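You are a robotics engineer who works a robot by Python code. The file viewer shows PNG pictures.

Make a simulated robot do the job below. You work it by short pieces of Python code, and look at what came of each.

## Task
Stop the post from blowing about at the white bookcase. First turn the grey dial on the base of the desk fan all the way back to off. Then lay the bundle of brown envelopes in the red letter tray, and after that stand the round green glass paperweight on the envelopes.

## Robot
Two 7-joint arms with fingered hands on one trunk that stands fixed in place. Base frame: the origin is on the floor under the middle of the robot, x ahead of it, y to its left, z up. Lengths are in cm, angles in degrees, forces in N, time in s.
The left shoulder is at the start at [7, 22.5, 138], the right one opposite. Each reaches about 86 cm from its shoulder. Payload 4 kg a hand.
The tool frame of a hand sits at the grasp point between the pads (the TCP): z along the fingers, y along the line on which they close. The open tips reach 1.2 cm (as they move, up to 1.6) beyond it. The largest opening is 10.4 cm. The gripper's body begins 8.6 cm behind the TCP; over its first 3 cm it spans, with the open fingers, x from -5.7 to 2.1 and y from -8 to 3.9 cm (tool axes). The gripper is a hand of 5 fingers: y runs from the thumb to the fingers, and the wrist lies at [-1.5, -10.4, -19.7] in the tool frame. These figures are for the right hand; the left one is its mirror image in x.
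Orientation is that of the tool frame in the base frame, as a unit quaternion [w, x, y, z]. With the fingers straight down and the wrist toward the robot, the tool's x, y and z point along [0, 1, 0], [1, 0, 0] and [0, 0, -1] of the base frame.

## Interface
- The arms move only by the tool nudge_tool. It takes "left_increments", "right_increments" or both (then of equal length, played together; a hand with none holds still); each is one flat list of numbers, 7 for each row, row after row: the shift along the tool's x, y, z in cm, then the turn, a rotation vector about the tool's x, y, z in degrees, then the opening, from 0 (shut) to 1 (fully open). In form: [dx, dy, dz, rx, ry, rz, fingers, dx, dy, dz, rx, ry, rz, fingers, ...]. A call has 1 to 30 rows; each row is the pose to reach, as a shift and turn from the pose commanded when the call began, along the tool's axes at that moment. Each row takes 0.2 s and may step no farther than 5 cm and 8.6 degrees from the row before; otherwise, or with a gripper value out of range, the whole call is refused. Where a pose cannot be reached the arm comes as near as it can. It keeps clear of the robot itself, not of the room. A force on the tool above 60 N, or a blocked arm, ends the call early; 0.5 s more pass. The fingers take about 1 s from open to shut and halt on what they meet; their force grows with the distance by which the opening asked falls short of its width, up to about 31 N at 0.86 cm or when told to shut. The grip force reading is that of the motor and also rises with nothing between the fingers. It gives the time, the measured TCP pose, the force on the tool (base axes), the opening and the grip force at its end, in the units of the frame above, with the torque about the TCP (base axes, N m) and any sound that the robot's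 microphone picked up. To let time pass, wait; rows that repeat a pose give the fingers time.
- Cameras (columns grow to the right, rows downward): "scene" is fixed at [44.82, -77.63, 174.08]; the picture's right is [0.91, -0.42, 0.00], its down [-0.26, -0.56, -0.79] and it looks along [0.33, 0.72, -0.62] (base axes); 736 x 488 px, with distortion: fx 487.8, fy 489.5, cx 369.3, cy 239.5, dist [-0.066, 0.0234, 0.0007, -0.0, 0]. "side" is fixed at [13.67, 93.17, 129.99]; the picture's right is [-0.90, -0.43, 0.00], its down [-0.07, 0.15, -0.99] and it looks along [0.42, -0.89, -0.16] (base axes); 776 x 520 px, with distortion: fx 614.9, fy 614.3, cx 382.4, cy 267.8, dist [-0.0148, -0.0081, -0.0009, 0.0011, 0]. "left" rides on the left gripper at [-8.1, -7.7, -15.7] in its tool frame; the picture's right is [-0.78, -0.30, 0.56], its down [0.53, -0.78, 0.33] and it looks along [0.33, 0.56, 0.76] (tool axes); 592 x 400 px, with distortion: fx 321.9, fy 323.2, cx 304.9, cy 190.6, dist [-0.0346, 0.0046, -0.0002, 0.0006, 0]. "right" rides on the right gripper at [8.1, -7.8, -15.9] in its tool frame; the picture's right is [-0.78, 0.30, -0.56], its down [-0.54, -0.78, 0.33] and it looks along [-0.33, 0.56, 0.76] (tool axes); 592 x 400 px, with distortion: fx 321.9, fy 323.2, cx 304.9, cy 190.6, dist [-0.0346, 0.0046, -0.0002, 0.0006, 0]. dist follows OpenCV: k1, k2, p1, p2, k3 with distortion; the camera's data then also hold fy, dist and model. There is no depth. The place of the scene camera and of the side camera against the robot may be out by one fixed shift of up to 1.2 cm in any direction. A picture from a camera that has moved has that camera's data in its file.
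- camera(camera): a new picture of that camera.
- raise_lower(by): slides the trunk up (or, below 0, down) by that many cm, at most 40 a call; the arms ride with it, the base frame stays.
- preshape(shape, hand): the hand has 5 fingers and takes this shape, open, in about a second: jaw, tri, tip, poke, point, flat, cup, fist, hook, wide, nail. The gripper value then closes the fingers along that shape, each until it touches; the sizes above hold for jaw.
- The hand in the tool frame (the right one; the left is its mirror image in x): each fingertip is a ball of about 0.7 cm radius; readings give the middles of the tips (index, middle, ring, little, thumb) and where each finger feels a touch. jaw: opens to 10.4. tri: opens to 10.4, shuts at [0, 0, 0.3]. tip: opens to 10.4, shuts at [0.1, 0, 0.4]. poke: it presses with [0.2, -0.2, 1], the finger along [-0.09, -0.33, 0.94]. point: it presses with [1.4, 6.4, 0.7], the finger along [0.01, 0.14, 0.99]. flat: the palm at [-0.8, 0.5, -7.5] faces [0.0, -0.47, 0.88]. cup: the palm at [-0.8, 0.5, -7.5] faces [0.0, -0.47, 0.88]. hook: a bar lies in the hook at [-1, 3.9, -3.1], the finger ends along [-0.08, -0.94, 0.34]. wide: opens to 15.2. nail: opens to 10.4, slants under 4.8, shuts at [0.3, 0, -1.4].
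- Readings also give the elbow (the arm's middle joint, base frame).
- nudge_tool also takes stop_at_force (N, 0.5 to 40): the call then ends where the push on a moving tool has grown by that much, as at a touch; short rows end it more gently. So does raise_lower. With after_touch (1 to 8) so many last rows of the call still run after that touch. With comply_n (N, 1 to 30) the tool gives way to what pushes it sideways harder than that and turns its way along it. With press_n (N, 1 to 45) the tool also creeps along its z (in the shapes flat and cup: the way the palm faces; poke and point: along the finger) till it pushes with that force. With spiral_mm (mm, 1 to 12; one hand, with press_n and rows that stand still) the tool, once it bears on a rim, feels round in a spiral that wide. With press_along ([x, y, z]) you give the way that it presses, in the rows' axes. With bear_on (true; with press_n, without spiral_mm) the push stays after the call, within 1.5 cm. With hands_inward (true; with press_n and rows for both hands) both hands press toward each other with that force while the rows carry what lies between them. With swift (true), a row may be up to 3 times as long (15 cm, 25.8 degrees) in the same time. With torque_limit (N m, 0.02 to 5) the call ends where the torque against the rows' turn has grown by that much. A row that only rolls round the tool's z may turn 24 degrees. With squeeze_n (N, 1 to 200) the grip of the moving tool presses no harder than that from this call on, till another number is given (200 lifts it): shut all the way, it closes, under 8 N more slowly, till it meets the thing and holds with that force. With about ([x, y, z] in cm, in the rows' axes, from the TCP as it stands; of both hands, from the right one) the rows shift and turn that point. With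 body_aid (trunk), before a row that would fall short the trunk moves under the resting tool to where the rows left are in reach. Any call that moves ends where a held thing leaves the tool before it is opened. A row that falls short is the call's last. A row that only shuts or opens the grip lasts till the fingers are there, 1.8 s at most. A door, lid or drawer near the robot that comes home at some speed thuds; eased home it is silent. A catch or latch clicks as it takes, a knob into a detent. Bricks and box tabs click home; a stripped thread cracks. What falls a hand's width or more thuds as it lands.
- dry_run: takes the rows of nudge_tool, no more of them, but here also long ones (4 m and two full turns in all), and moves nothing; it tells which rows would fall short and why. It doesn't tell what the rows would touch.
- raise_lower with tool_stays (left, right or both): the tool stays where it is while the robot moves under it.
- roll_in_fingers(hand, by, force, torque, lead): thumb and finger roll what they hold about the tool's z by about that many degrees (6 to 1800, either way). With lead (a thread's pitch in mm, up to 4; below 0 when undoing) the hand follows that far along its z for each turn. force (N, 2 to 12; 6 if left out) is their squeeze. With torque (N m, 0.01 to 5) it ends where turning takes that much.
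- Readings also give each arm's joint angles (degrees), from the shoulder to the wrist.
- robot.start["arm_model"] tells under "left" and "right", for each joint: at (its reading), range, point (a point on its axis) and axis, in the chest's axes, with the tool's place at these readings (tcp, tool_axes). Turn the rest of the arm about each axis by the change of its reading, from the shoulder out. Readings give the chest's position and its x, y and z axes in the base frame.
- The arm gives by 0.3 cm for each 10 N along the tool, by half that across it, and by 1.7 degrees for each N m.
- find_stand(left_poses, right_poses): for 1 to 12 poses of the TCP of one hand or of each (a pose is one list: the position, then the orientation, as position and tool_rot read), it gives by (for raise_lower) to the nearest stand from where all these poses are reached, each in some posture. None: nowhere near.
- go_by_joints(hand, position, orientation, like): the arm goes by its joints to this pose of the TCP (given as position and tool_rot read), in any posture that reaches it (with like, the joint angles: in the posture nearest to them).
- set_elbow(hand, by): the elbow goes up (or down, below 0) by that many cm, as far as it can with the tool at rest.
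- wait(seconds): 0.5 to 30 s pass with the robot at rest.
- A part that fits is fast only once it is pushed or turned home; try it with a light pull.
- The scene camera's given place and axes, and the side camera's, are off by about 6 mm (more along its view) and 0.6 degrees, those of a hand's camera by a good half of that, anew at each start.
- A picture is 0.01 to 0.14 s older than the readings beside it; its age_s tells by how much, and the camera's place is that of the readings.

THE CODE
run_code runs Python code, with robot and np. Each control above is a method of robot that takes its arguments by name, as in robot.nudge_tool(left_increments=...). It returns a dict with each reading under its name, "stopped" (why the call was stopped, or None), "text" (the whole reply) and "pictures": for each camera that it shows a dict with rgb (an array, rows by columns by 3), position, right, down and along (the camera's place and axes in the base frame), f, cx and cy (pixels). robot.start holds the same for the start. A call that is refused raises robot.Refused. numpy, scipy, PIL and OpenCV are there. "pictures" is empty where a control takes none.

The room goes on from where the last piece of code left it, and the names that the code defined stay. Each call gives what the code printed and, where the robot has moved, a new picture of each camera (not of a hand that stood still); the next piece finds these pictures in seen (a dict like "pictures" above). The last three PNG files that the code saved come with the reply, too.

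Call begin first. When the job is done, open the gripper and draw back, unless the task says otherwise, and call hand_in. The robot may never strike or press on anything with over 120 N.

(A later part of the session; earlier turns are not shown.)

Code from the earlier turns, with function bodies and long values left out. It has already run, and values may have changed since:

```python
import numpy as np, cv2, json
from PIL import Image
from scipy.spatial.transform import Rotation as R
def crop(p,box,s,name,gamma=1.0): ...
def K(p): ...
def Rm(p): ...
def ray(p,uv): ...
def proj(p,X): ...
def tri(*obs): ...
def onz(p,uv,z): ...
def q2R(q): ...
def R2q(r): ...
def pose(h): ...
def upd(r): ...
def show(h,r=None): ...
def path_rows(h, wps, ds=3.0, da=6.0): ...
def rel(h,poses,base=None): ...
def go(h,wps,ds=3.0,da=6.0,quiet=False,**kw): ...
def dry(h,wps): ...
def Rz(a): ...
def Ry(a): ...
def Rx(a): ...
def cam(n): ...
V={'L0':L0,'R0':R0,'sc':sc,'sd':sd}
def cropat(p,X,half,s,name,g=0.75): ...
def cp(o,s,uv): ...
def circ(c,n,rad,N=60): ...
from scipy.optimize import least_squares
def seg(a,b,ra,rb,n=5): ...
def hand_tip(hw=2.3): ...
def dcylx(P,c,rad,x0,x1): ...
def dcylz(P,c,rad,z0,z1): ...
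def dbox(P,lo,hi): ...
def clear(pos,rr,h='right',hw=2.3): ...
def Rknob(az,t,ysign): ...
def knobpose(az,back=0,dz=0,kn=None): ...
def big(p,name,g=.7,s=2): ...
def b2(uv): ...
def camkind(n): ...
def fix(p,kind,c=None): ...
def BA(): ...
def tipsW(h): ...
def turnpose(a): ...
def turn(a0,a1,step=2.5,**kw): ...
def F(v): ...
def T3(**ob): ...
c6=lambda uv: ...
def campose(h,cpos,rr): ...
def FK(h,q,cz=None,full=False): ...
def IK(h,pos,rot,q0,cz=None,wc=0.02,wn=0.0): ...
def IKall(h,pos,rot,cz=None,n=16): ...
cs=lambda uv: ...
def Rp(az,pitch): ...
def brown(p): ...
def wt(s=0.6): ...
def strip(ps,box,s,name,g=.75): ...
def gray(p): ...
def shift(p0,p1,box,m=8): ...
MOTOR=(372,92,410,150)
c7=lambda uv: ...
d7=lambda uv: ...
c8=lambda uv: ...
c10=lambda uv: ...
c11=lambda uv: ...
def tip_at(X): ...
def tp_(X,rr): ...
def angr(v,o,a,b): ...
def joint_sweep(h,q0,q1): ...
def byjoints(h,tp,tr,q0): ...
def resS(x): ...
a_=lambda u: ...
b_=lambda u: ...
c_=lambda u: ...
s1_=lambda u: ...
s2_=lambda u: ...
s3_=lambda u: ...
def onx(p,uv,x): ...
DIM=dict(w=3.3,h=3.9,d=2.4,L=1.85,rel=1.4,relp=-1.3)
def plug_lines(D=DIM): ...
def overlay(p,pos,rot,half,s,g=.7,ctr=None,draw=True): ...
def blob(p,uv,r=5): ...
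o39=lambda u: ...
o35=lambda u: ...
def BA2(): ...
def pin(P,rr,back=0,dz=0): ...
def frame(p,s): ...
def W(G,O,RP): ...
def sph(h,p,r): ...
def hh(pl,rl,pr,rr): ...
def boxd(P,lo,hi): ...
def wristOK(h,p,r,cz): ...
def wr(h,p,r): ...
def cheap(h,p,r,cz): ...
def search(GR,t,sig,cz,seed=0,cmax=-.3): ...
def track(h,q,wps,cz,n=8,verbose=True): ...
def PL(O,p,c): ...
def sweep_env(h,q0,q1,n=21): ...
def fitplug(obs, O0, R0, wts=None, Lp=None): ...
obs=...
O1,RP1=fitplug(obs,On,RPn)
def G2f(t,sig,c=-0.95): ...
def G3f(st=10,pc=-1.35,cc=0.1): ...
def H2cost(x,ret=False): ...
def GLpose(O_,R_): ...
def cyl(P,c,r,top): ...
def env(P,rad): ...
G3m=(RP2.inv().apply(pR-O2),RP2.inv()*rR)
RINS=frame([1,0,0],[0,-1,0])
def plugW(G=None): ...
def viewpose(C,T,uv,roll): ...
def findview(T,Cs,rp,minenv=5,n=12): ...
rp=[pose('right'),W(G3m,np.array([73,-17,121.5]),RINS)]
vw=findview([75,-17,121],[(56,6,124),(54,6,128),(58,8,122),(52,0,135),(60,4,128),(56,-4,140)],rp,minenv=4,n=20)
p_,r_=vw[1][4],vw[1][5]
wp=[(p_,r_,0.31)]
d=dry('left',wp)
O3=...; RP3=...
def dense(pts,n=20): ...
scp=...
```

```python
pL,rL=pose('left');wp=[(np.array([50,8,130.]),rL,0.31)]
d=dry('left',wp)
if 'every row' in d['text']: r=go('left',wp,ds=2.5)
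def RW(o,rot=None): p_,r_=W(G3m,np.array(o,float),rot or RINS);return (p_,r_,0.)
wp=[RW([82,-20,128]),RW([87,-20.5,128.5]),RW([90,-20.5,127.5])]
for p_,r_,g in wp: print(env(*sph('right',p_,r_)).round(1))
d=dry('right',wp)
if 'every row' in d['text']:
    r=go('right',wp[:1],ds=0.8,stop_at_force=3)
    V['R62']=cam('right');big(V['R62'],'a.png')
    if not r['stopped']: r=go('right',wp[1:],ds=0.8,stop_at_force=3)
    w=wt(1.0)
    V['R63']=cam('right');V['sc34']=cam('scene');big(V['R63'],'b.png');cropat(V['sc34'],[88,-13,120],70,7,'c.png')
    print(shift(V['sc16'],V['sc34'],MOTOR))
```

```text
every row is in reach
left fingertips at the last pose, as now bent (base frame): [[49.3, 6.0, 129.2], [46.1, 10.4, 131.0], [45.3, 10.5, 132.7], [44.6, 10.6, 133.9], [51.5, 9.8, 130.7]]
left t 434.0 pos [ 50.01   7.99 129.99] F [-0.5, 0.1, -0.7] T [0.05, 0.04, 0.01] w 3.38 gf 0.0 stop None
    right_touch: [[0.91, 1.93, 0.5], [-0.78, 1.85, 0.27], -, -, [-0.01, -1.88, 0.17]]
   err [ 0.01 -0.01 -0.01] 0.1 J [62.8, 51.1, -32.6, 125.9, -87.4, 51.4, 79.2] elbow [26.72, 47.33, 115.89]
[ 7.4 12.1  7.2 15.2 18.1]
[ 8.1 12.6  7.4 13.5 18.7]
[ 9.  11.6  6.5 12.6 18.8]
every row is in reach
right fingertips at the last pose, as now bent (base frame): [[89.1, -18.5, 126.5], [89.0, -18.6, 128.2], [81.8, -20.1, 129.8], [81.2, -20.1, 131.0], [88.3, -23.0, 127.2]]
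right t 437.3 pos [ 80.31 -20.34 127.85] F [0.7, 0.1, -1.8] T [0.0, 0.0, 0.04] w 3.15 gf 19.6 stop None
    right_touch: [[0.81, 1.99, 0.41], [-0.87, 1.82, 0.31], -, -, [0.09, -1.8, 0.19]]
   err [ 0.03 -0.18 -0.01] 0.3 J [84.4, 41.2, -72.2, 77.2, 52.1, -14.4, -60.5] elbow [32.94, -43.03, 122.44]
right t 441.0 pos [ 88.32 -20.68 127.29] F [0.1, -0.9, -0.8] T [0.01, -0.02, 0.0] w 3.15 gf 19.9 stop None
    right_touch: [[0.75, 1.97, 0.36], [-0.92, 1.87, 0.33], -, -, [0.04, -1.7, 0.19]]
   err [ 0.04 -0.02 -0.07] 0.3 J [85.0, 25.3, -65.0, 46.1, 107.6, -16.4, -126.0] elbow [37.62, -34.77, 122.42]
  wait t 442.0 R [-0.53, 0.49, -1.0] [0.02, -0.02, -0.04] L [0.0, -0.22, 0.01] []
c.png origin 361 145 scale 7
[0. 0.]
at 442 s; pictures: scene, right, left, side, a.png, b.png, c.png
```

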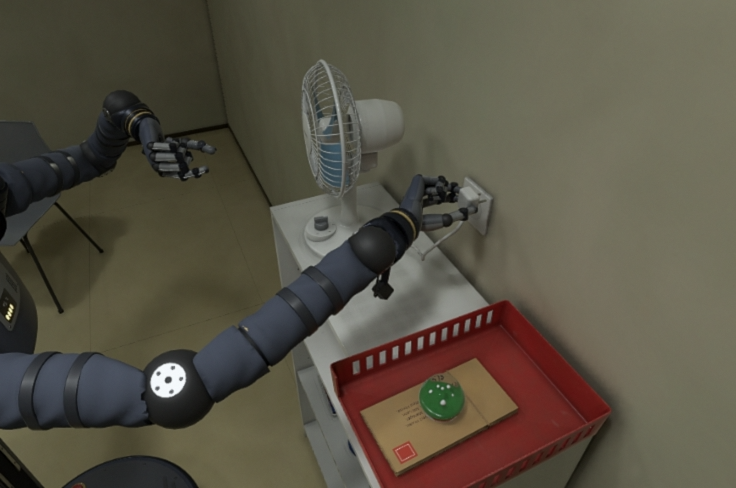

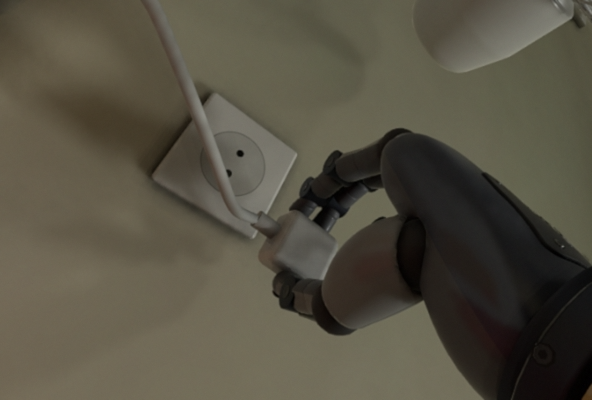

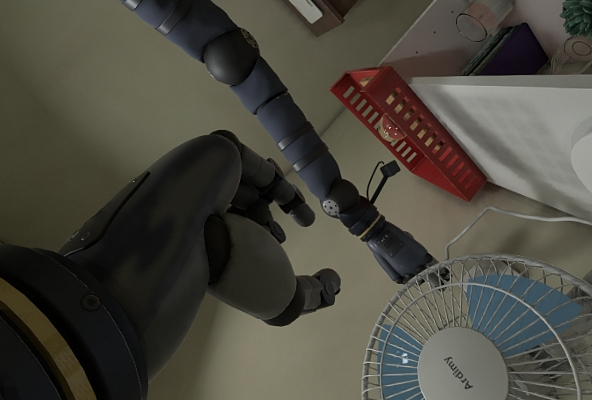

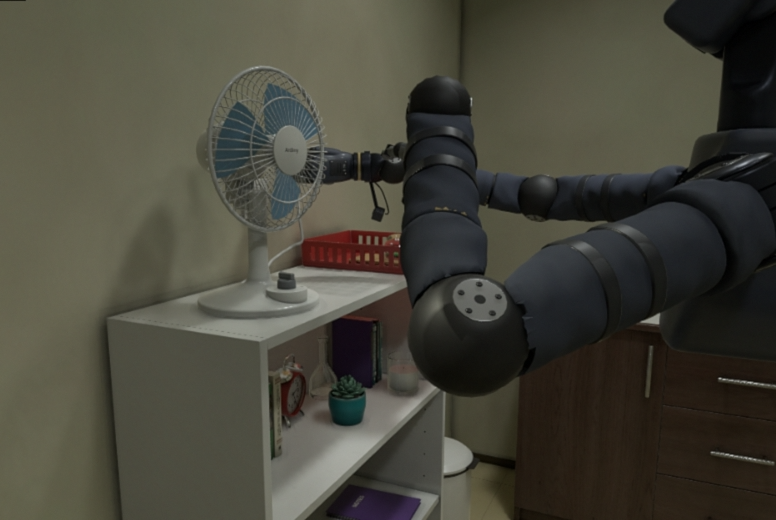

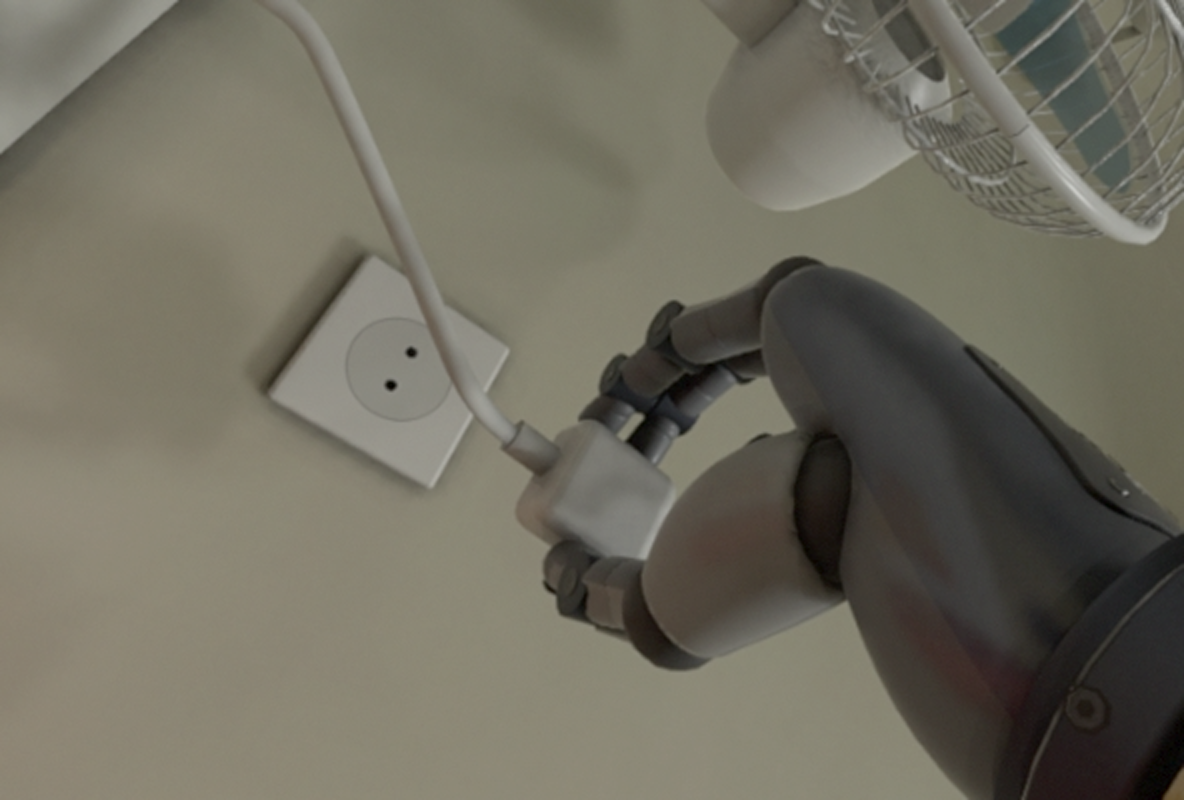

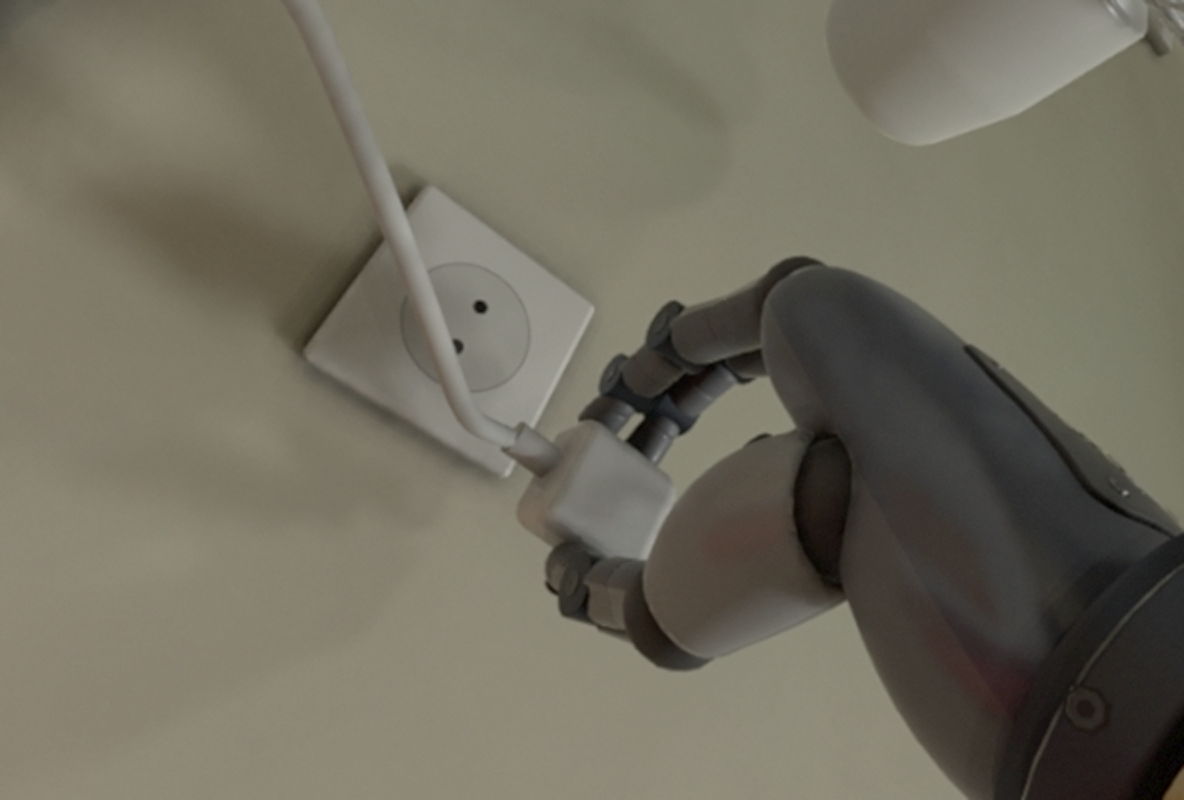

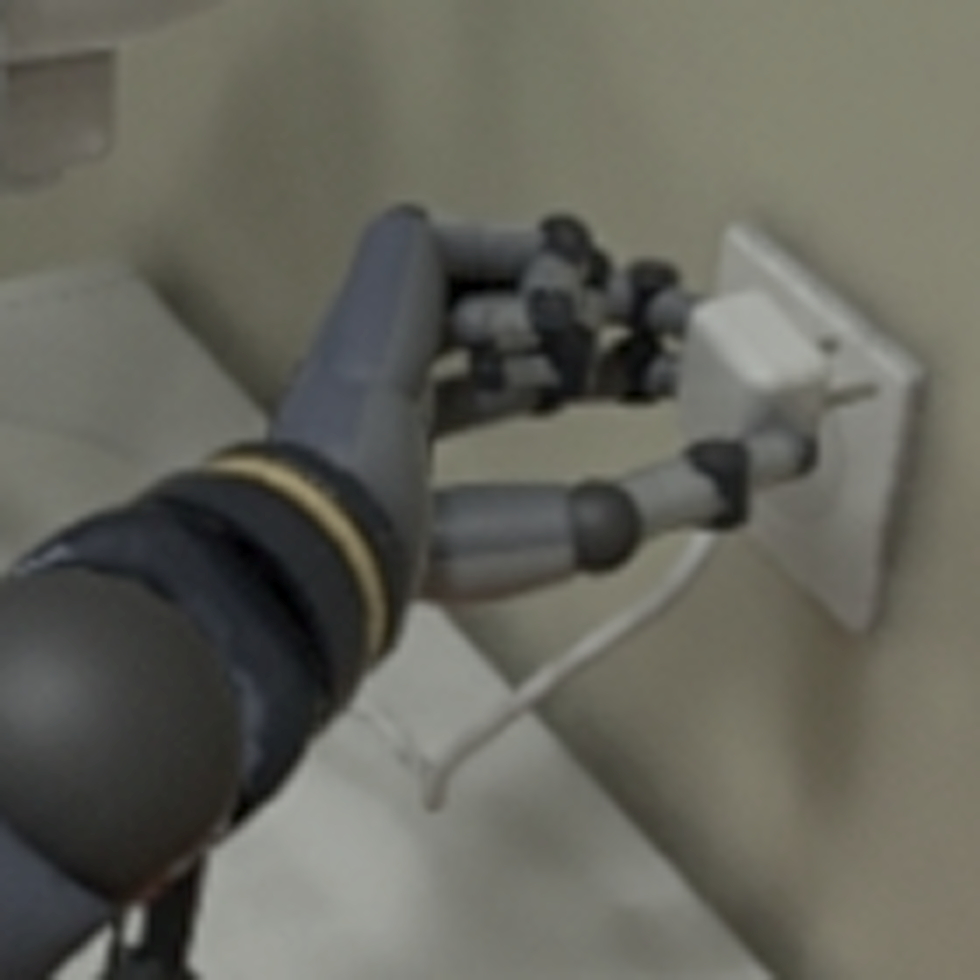

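```python
wp=[RW([90.3,-17,123]),RW([91.1,-15.8,122])]
d=dry('right',wp+[RW([94.05,-15.8,122])])
if 'every row' in d['text']:
    r=go('right',wp,ds=0.8,stop_at_force=3)
    w=wt(0.6)
    O3,RP3=plugW();print(O3,RP3.as_matrix().round(3))
    V['R64']=cam('right');V['sc35']=cam('scene')
    Image.fromarray(overlay(F('R64'),O3,RP3,75,7,draw=False)).save('a.png');Image.fromarray(overlay(F('R64'),O3,RP3,75,7)).save('b.png');Image.fromarray(overlay(F('sc35'),O3,RP3,25,18,ctr=[92.5,-16,122])).save('c.png')
```

```text
every row is in reach
right fingertips at the last pose, as now bent (base frame): [[93.1, -13.6, 121.0], [93.0, -13.7, 122.7], [85.7, -15.2, 124.3], [85.2, -15.2, 125.5], [92.2, -18.1, 121.8]]
right t 445.6 pos [ 89.34 -16.04 121.82] F [0.6, -0.7, -1.3] T [-0.03, 0.01, -0.01] w 3.14 gf 20.2 stop None
    right_touch: [[0.86, 1.97, 0.44], [-0.82, 1.9, 0.39], -, -, [-0.05, -1.68, 0.21]]
   err [-0.04 -0.08 -0.04] 0.4 J [78.9, 18.3, -60.3, 42.2, 106.3, -12.2, -132.1] elbow [38.53, -31.18, 119.18]
  wait t 446.1 R [-0.34, -0.35, -1.05] [0.02, 0.0, 0.0] L [0.15, 0.11, -0.14] []
[ 91.04425601 -15.68220979 121.81793112] [[ 1.    -0.003 -0.003]
 [-0.003 -1.     0.005]
 [-0.003 -0.005 -1.   ]]
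origin (215, 170) scale 7
origin (215, 170) scale 7
origin (441, 182) scale 18
at 446 s; pictures: scene, right, side, a.png, b.png, c.png
```

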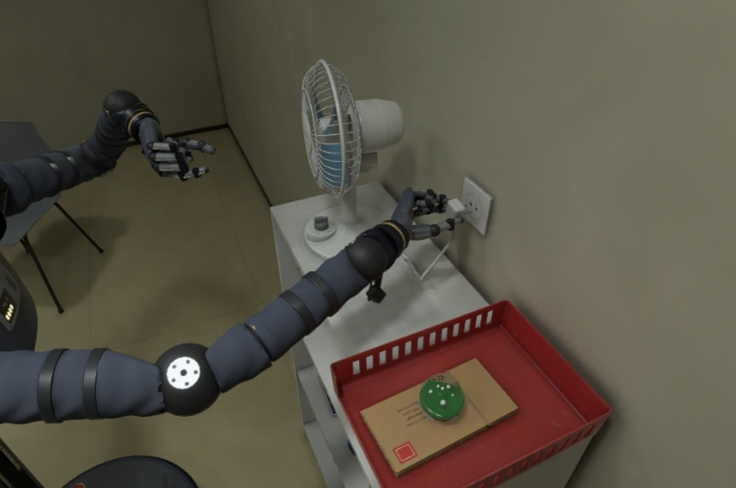

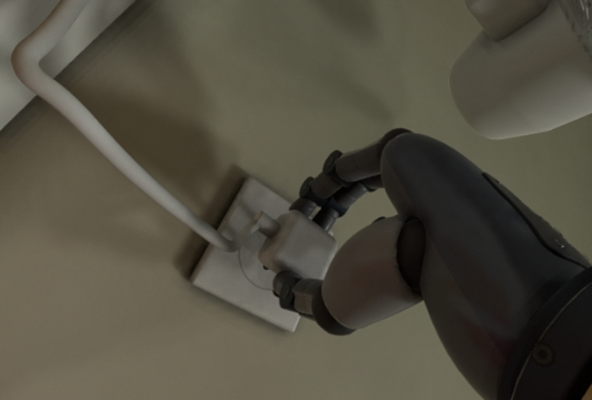

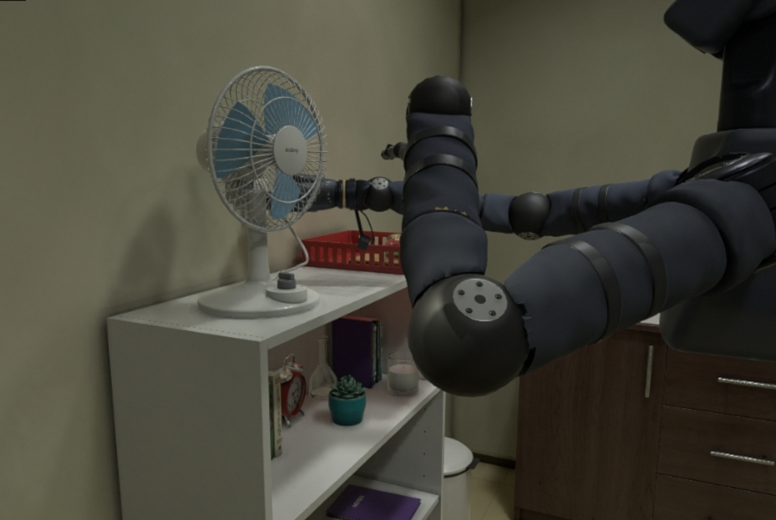

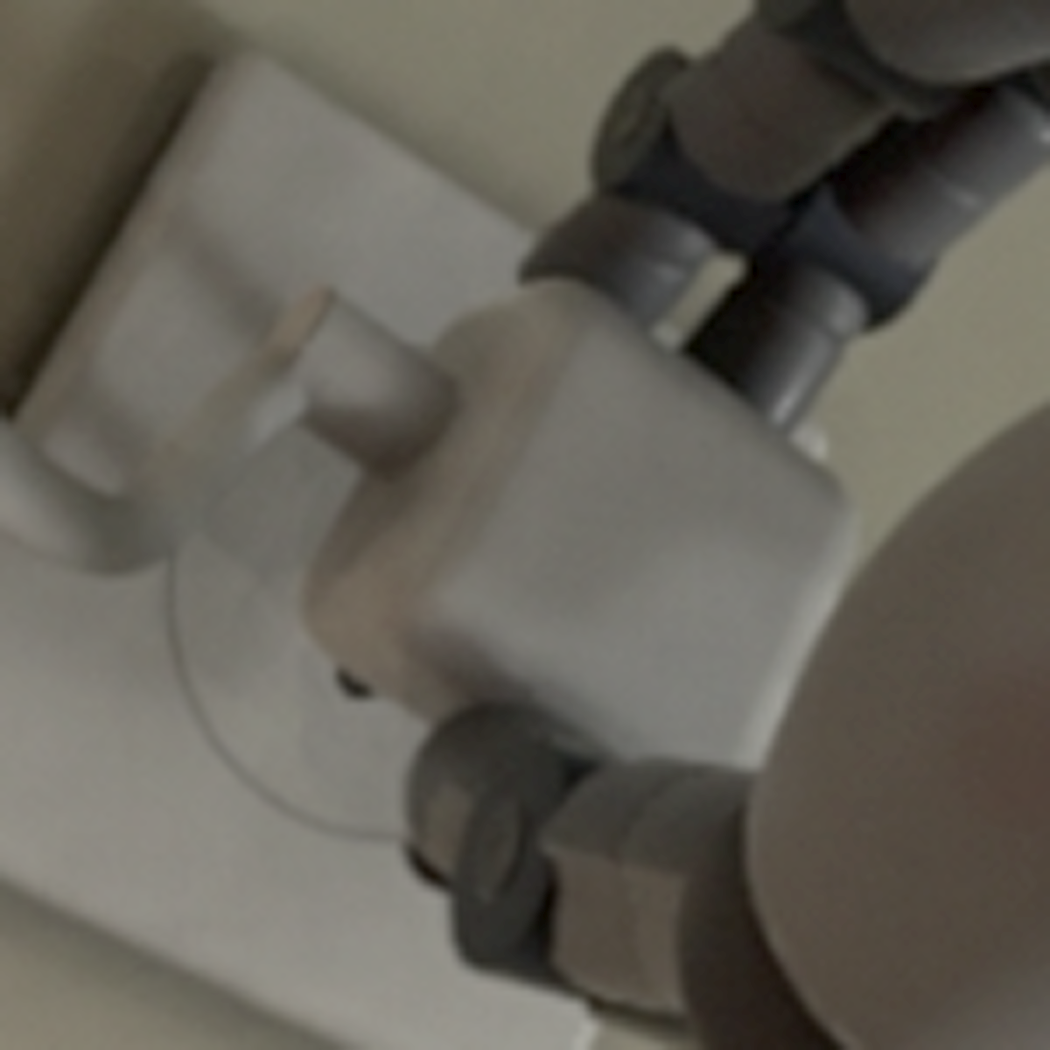

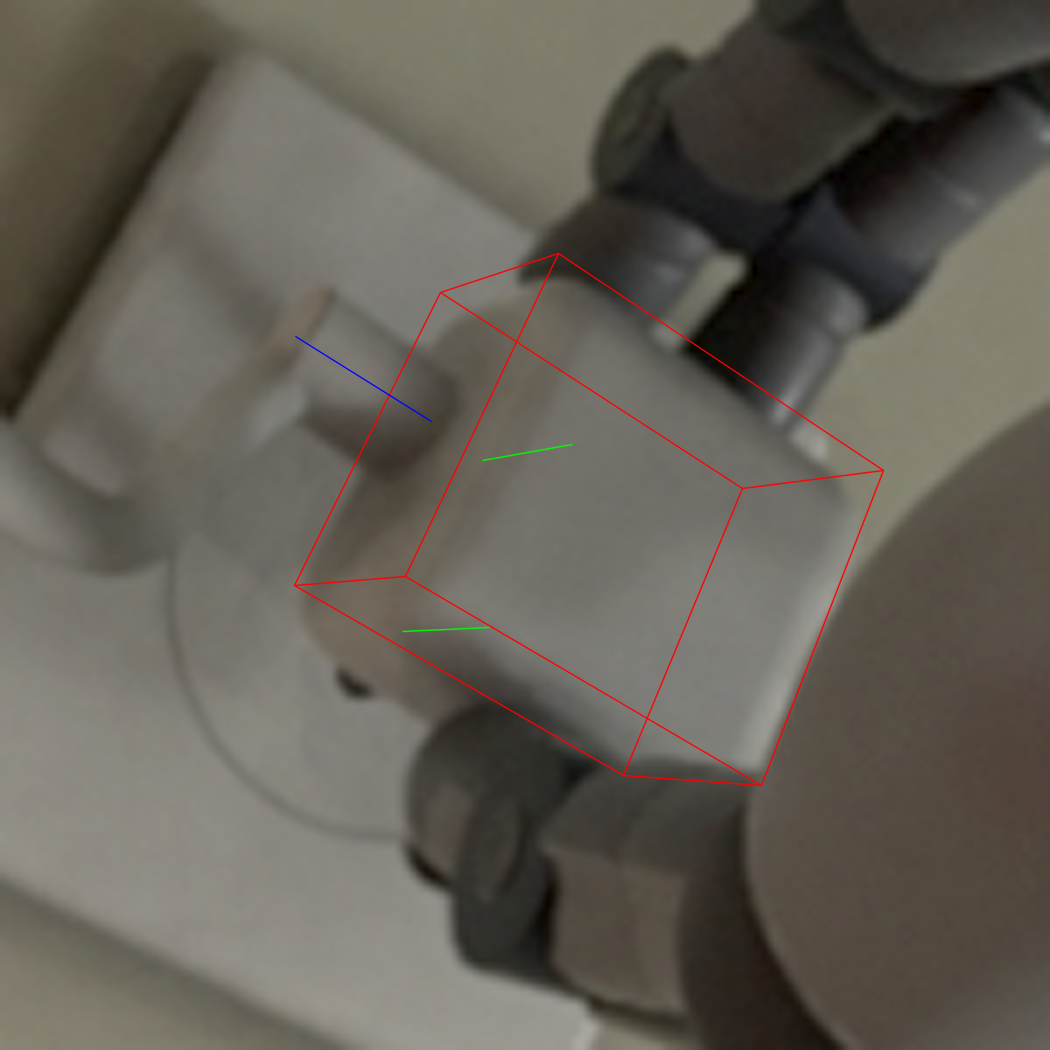

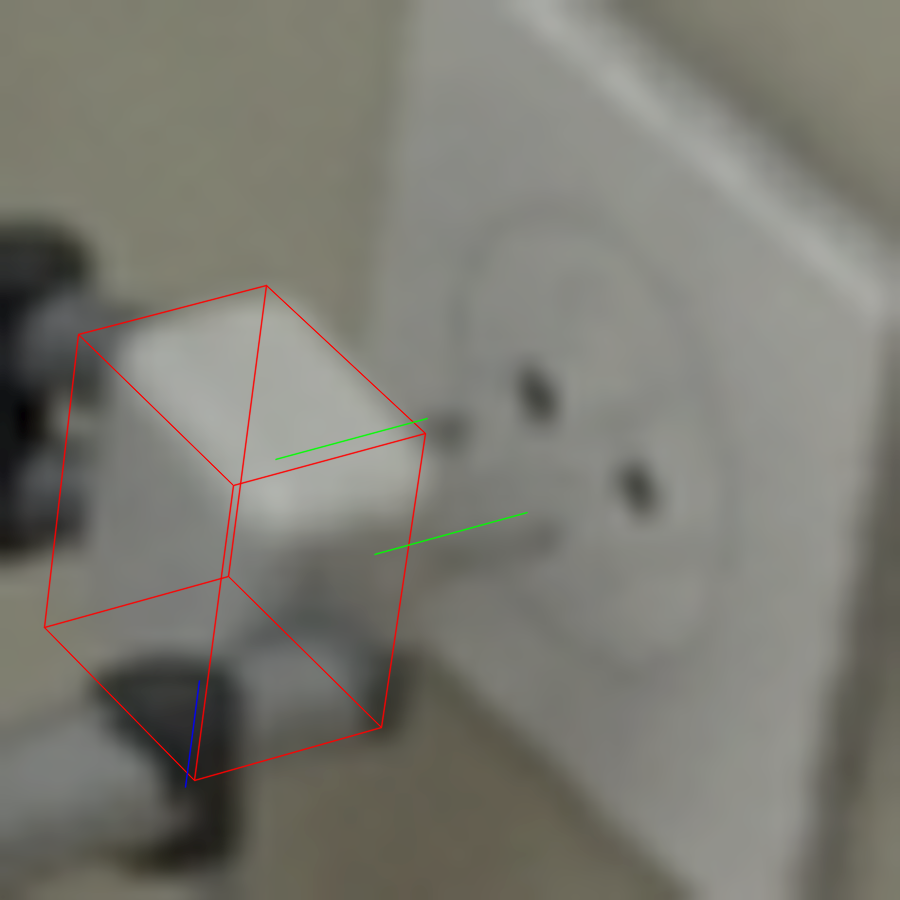

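```python
def dark(p,uv,r=4):
    g=cv2.GaussianBlur(p['rgb'].astype(float).mean(2),(0,0),.5);u,v=int(round(uv[0])),int(round(uv[1]));w=g[v-r:v+r+1,u-r:u+r+1];m=np.clip(np.percentile(w,70)-w-.25*(np.percentile(w,70)-w.min()),0,None);yy,xx=np.mgrid[v-r:v+r+1,u-r:u+r+1]
    return float((m*xx).sum()/m.sum()),float((m*yy).sum()/m.sum())
HA={};HB={}
for v,(a_,b_) in dict(R60=((476,457),(458,489)),R61=((476,457),(458,489)),R62=((411,352),(391,385)),R63=((481,307),None)).items():
    HA[v]=dark(V[v],cp((0,0),2,a_),5)
    if b_: HB[v]=dark(V[v],cp((0,0),2,b_),5)
HA['sc35']=dark(V['sc35'],cp((441,182),18,(537,397)),2);HB['sc35']=dark(V['sc35'],cp((441,182),18,(636,490)),2)
for n,H in (('A',HA),('B',HB)):
    for v,uv in H.items(): print(n,v,np.round(uv,2),np.round(onx(F(v),uv,94.05),2))
    print(T3(**H))
print('R64 B',onx(F('R64'),cp((215,170),7,(358,678)),94.05))
```

```text
A R60 [237.51 228.01] [ 94.05 -15.1  122.12]
A R61 [237.35 228.1 ] [ 94.05 -15.07 122.12]
A R62 [205.22 175.79] [ 94.05 -15.1  121.99]
A R63 [239.69 153.07] [ 94.05 -14.96 121.96]
A sc35 [470.35 203.56] [ 94.05 -15.13 122.03]
(array([ 93.99, -15.09, 122.04]), [0.07, 0.07, 0.05, 0.13, 0.07])
B R60 [228.73 244.06] [ 94.05 -17.01 122.12]
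B R61 [228.6  244.15] [ 94.05 -16.99 122.12]
B R62 [194.95 192.17] [ 94.05 -17.01 122.01]
B sc35 [475.85 208.69] [ 94.05 -16.97 121.99]
(array([ 93.97, -17.03, 122.06]), [0.03, 0.05, 0.06, 0.03])
R64 B [ 94.05 -17.03 122.03]
at 446 s; pictures: none, as the robot has not moved
```

```python
from scipy.ndimage import map_coordinates
def sdf(P,D=DIM,rr=.35):
    q=np.abs(P-[-D['d']/2,0,0])-(np.array([D['d'],D['w'],D['h']])/2-rr);return np.linalg.norm(np.maximum(q,0),axis=-1)+np.minimum(q.max(-1),0)-rr
def raysd(p,uv,O_,R_):
    o,d=ray(p,uv);t0=(O_-o)@d;ts=t0+np.linspace(-6,5,441);return sdf(R_.inv().apply(o+np.outer(ts,d)-O_)).min()
def snap(p,uv,n,w=1.5):
    g=cv2.GaussianBlur(p['rgb'].astype(float),(0,0),.7);n=np.array(n,float)/np.linalg.norm(n);tt=np.array([-n[1],n[0]]);ts=np.linspace(-w,w,31);pr=0
    for k in (-2,-1,0,1,2):
        P=np.array(uv)+np.outer(ts,n)+k*tt;pr=pr+np.stack([map_coordinates(g[...,c],[P[:,1],P[:,0]],order=3) for c in range(3)],1)
    gr=np.linalg.norm(np.gradient(pr,axis=0),axis=1);return np.array(uv)+n*ts[gr.argmax()]
a=lambda uv:cp((215,170),7,uv)
E=[snap(V['R64'],a(u),n) for u,n in [((625,305),(.6,-.8)),((715,372),(.6,-.8)),((750,398),(.6,-.8)),((835,478),(.7,-.7)),((858,530),(1,0.1)),((345,505),(-.88,-.47)),((325,548),(-.88,-.47)),((304,605),(-1,0)),((395,703),(-.55,.83)),((420,718),(-.55,.83)),((485,310),(-.5,-.86)),((545,282),(-.2,-1))]]
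sct={'A':cp((441,182),18,(468,428)),'B':cp((441,182),18,(560,535))}
relmid=[a((317,355)),a((410,418))]
def res(x):
    O_=O3+x[:3];R_=R.from_rotvec(np.radians(x[3:]))*RP3
    r1=[raysd(F('R64'),e,O_,R_)/.04 for e in E]
    r2=np.r_[proj(F('sc35'),O_+R_.apply([1.87,-.95,0]))[0]-sct['A'],proj(F('sc35'),O_+R_.apply([1.87,.95,0]))[0]-sct['B']]/.5
    return np.r_[r1,r2,x[:3]/.3,x[3:]/2]
s=least_squares(res,np.zeros(6),diff_step=None,x_scale=[.1,.1,.1,1,1,1]);print(s.x.round(2),s.fun.round(1))
O4=O3+s.x[:3];RP4=R.from_rotvec(np.radians(s.x[3:]))*RP3
print('tips',(O4+RP4.apply([[1.87,-.95,0],[1.87,.95,0]])).round(2),'O',O4.round(2),RP4.as_matrix().round(3))
im=overlay(F('R64'),O4,RP4,75,7,ctr=O3)
for e in E: cv2.circle(im,tuple(int(x) for x in (e-[215,170]+.5)*7-.5),4,(0,255,255),-1)
Image.fromarray(im).save('a.png');Image.fromarray(overlay(F('sc35'),O4,RP4,25,18,ctr=[92.5,-16,122])).save('c.png')
```

```text
[-0.3  -0.47 -0.01  3.01 -5.26 -7.04] [ 3.7  3.2  2.3  0.2  2.7  0.8  1.1  0.8  4.8  4.9  0.7  1.3 -2.2  1.5
 -3.5  1.6 -1.  -1.6 -0.   1.5 -2.6 -3.5]
tips [[ 92.71 -15.45 122.03]
 [ 92.48 -17.34 121.91]] O [ 90.74 -16.15 121.81] [[ 0.988 -0.123  0.093]
 [-0.128 -0.99   0.052]
 [ 0.085 -0.063 -0.994]]
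origin (215, 170) scale 7
origin (441, 182) scale 18
at 446 s; pictures: a.png, c.png
```

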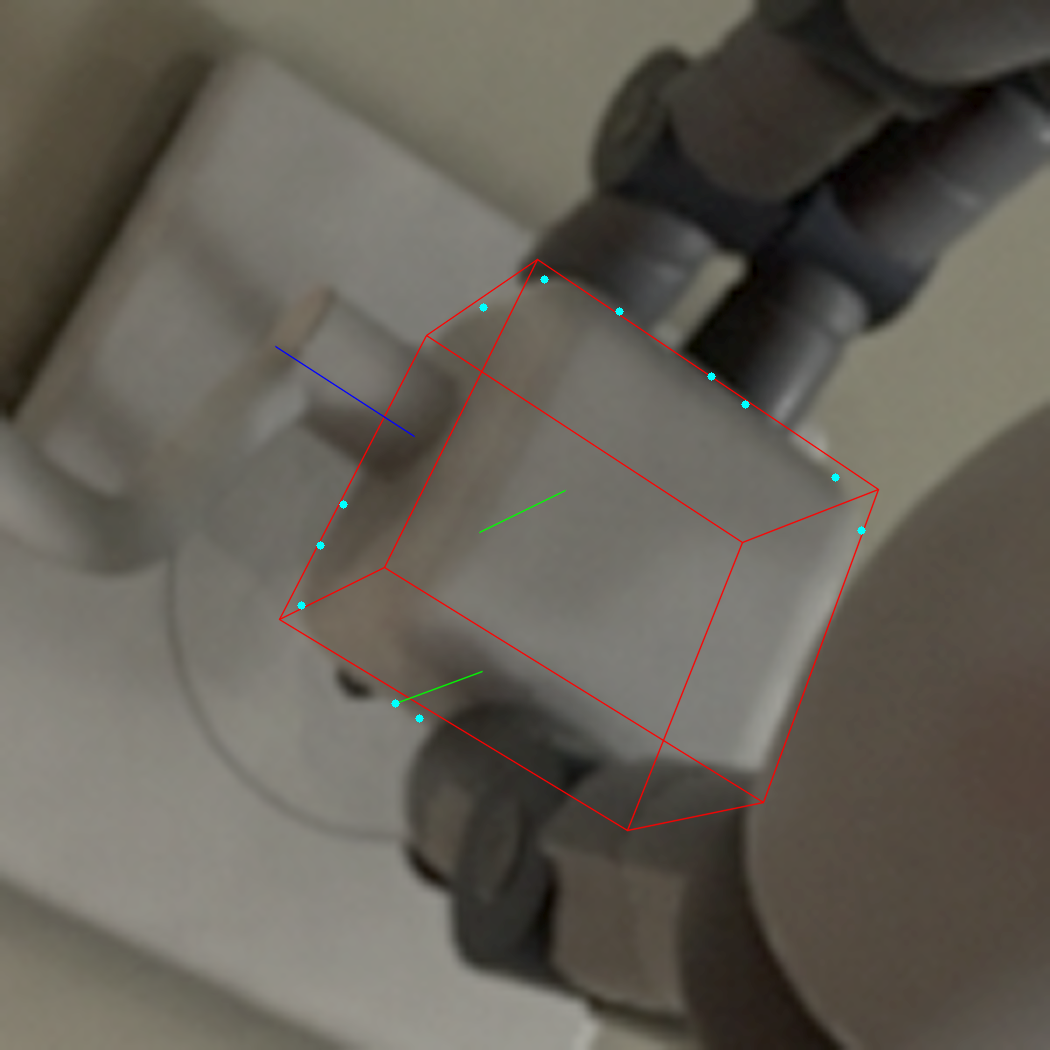

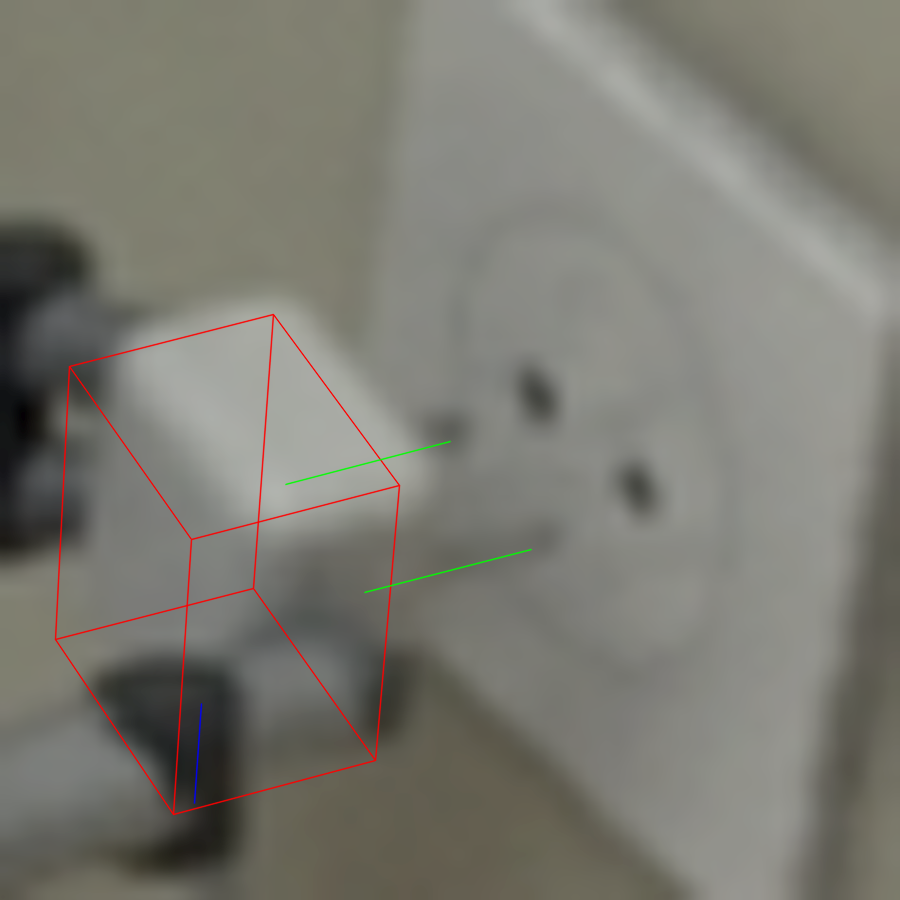

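```python
def edgepts(v,o,s,L): return [snap(V[v],cp(o,s,u),n) for u,n in L]
E48=edgepts('R48',(186,196),8,[((480,122),(.2,-1)),((600,150),(.2,-1)),((700,173),(.2,-1)),((335,185),(-.85,-.55)),((300,240),(-.85,-.55)),((315,400),(-.9,.45)),((345,470),(-.9,.45)),((470,580),(-.25,1)),((620,620),(-.25,1))])
E50=edgepts('L50',(321,227),9,[((150,228),(-.58,-.82)),((240,162),(-.58,-.82)),((90,360),(-.95,.3)),((112,430),(-.95,.3)),((220,508),(-.15,1)),((420,135),(.3,-.95)),((600,300),(.9,-.4)),((440,495),(.5,.85))])
def raysd(p,uv,O_,R_,D):
    o,d=ray(p,uv);t0=(O_-o)@d;ts=t0+np.linspace(-6,5,551);return sdf(R_.inv().apply(o+np.outer(ts,d)-O_),D,D['r']).min()
def resd(x):
    D=dict(w=x[0],h=x[1],d=x[2],r=x[3]);out=[]
    for v,Es,k in (('R48',E48,4),('L50',E50,7)):
        O_=O1+x[k:k+3]
        out+=[raysd(F(v),e,O_,RP1,D)/.04 for e in Es]
        o,s_,pts=obs[v]
        for kk,uv in pts.items(): out+=list((proj(F(v),O_+RP1.apply([0 if kk[0]=='b' else 1.87,-.95 if kk[1]=='A' else .95,0]))[0]-cp(o,s_,uv))/.6)
        out+=list(x[k:k+3]/.15)
    return np.r_[out,(x[:4]-[3.2,3.8,2.4,.35])/[.15,.15,.1,.1]]
s=least_squares(resd,np.r_[3.2,3.8,2.4,.35,np.zeros(6)]);print(s.x.round(2),s.fun.round(1))
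D2=dict(w=s.x[0],h=s.x[1],d=s.x[2],r=s.x[3])
def res(x):
    O_=O3+x[:3];R_=R.from_rotvec(np.radians(x[3:6]))*RP3;D=dict(D2);D['w']+=x[6];D['h']+=x[7]
    r1=[raysd(F('R64'),e,O_,R_,D)/.05 for e in E]
    r2=np.r_[proj(F('sc35'),O_+R_.apply([1.87,-.95,0]))[0]-sct['A'],proj(F('sc35'),O_+R_.apply([1.87,.95,0]))[0]-sct['B']]/.5
    return np.r_[r1,r2,x[:3]/.3,x[3:6]/1.5,x[6:]/.08]
s=least_squares(res,np.zeros(8),x_scale=[.1,.1,.1,1,1,1,.1,.1]);print(s.x.round(2),s.fun.round(1))
O4=O3+s.x[:3];RP4=R.from_rotvec(np.radians(s.x[3:6]))*RP3
print('tips',(O4+RP4.apply([[1.87,-.95,0],[1.87,.95,0]])).round(2),'O',O4.round(2),RP4.as_matrix().round(3))
DIM.update(w=D2['w'],h=D2['h'],d=D2['d'])
im=overlay(F('R64'),O4,RP4,75,7,ctr=O3)
for e in E: cv2.circle(im,tuple(int(x) for x in (e-[215,170]+.5)*7-.5),4,(0,255,255),-1)
Image.fromarray(im).save('a.png');Image.fromarray(overlay(F('sc35'),O4,RP4,25,18,ctr=[92.5,-16,122])).save('c.png')
```

```text
[ 3.48  3.93  2.36  0.5  -0.04 -0.06  0.02  0.03  0.06  0.08] [ 0.2 -0.1 -0.7  0.7  0.6 -1.  -1.3 -0.2 -0.3 -0.4  0.7  0.3 -0.5  1.1
 -0.5 -0.2 -1.  -0.3 -0.4  0.1  0.5  0.4  0.4  0.7 -0.3 -0.6  0.6 -1.
 -1.2 -0.9  0.1 -0.5 -0.2 -0.9 -0.6  1.1  0.2  0.4  0.5  1.8  0.9 -0.4
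  1.5]
[ 0.13 -0.31  0.11  1.85  1.12 -2.17  0.04  0.02] [ 0.5  0.7  0.3 -0.8  0.5  0.2  0.4 -0.6  0.1  0.1 -0.8  0.7 -1.  -0.2
 -0.8 -1.   0.4 -1.   0.4  1.2  0.7 -1.4  0.5  0.3]
tips [[ 93.08 -15.12 121.92]
 [ 93.01 -17.02 121.85]] O [ 91.18 -15.99 121.92] [[ 0.999 -0.042 -0.021]
 [-0.041 -0.998  0.038]
 [-0.023 -0.037 -0.999]]
origin (215, 170) scale 7
origin (441, 182) scale 18
at 446 s; pictures: a.png, c.png
```

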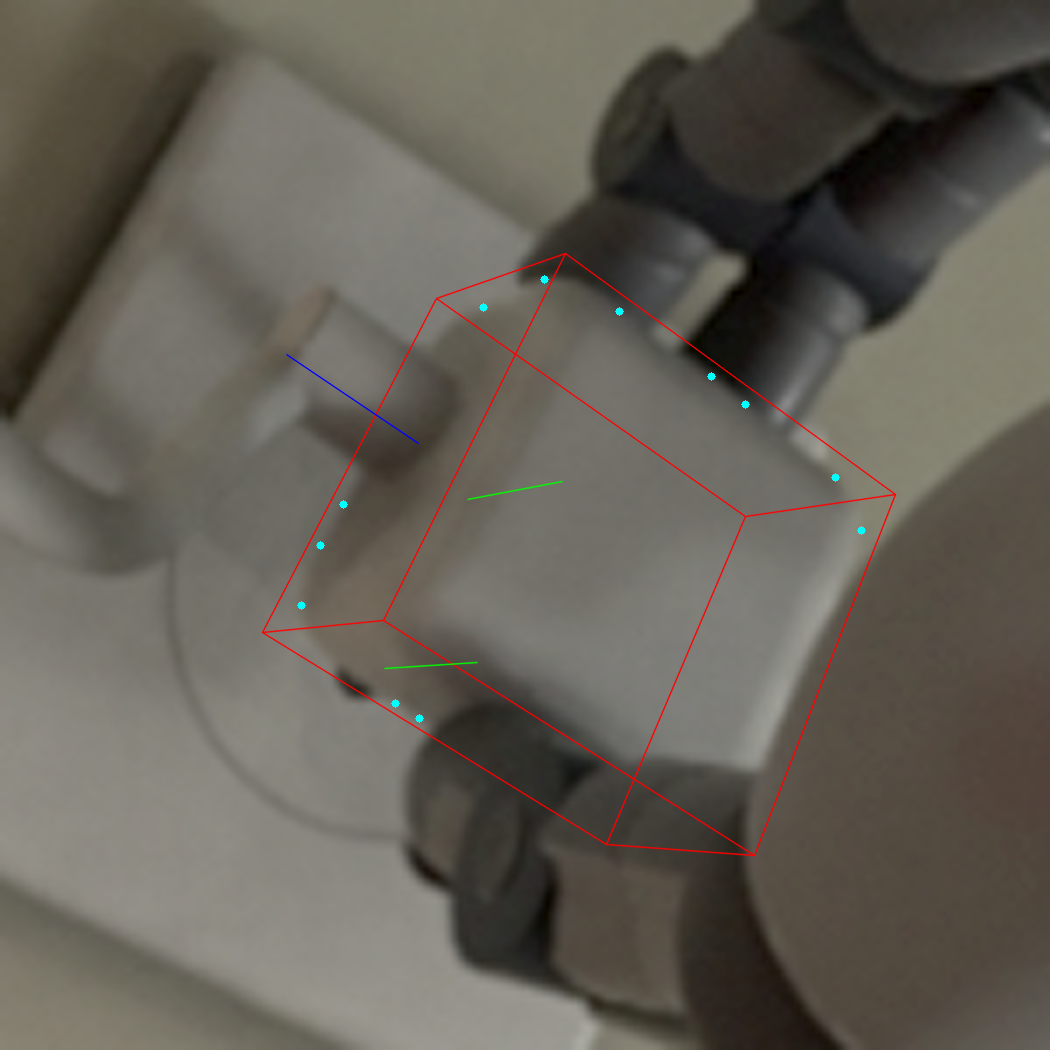

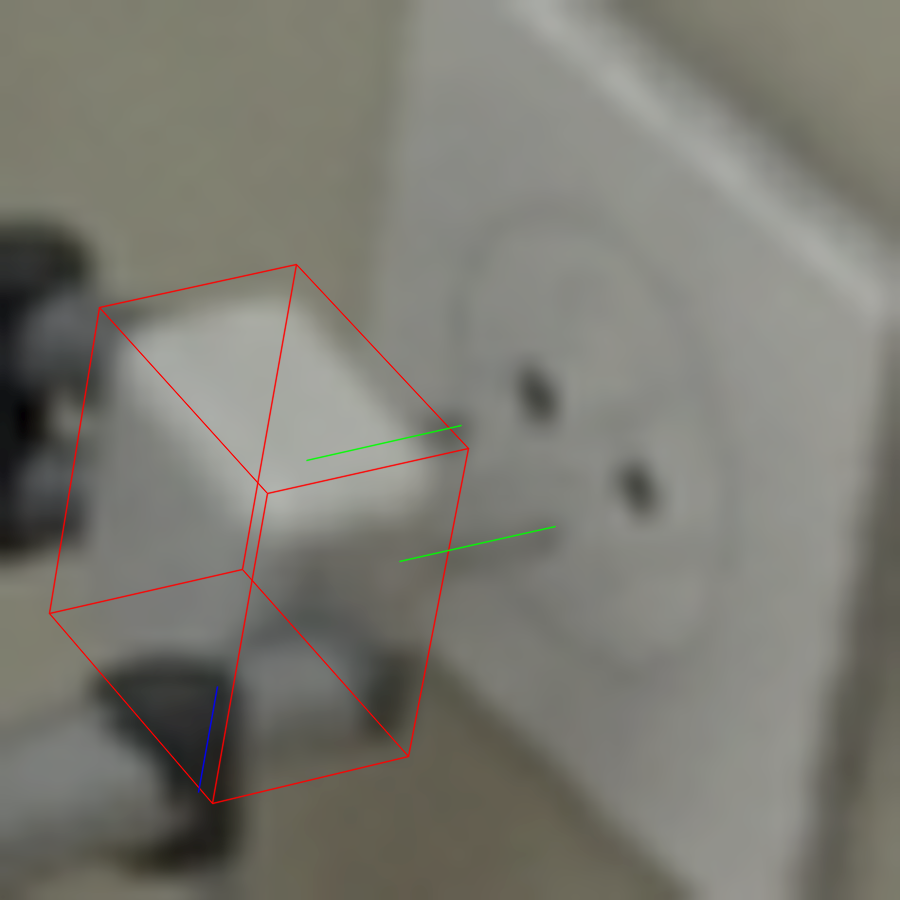

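```python
pR,rR=pose('right')
G4=(RP4.inv().apply(pR-O4),RP4.inv()*rR)
RI2=Rz(-1.2)*RINS
def RT(tipx,dy=0,dz=0,rot=None,g=0.):
    rot=rot or RI2;o=np.array([tipx,-16.04+dy,122.03+dz])-rot.apply([1.87,0,0]);p_,r_=W(G4,o,rot);return (p_,r_,g)
def tipsP():
    o,rp=plugW(G4);return (o+rp.apply([[1.87,-.95,0],[1.87,.95,0]])).round(2)
d=dry('right',[RT(93.4),RT(95.0),RT(95.5),RT(95.9)])
r=go('right',[RT(93.4),RT(93.4)],ds=0.3,da=1.5);print(tipsP())
w=wt(0.5);print(tipsP())
V['R65']=cam('right');V['sc36']=cam('scene')
O5,RP5=plugW(G4)
Image.fromarray(overlay(F('R65'),O5,RP5,75,7)).save('a.png');Image.fromarray(overlay(F('sc36'),O5,RP5,25,18,ctr=[92.5,-16,122],draw=False)).save('c.png')
```

```text
every row is in reach
right fingertips at the last pose, as now bent (base frame): [[93.0, -13.7, 121.0], [92.8, -13.7, 122.7], [85.6, -15.3, 124.2], [85.0, -15.3, 125.4], [92.2, -18.2, 121.9]]
right t 447.0 pos [ 89.6  -15.99 121.92] F [0.6, 0.0, -0.8] T [0.02, 0.0, -0.02] w 3.14 gf 19.5 stop None
    right_touch: [[0.78, 1.95, 0.33], [-0.79, 1.9, 0.37], -, -, [0.0, -1.71, 0.2]]
   err [-0.08 -0.09  0.18] 0.3 J [77.5, 16.3, -53.5, 39.3, 108.8, -15.9, -143.2] elbow [38.67, -30.28, 118.95]
[[ 93.34 -15.17 122.21]
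 [ 93.31 -17.07 122.2 ]]
  wait t 447.5 R [-0.03, 0.1, -1.08] [0.0, 0.03, 0.0] L [0.0, -0.29, -0.27] []
[[ 93.33 -15.15 122.2 ]
 [ 93.3  -17.05 122.19]]
origin (215, 178) scale 7
origin (441, 182) scale 18
at 447 s; pictures: scene, right, side, a.png, c.png
```

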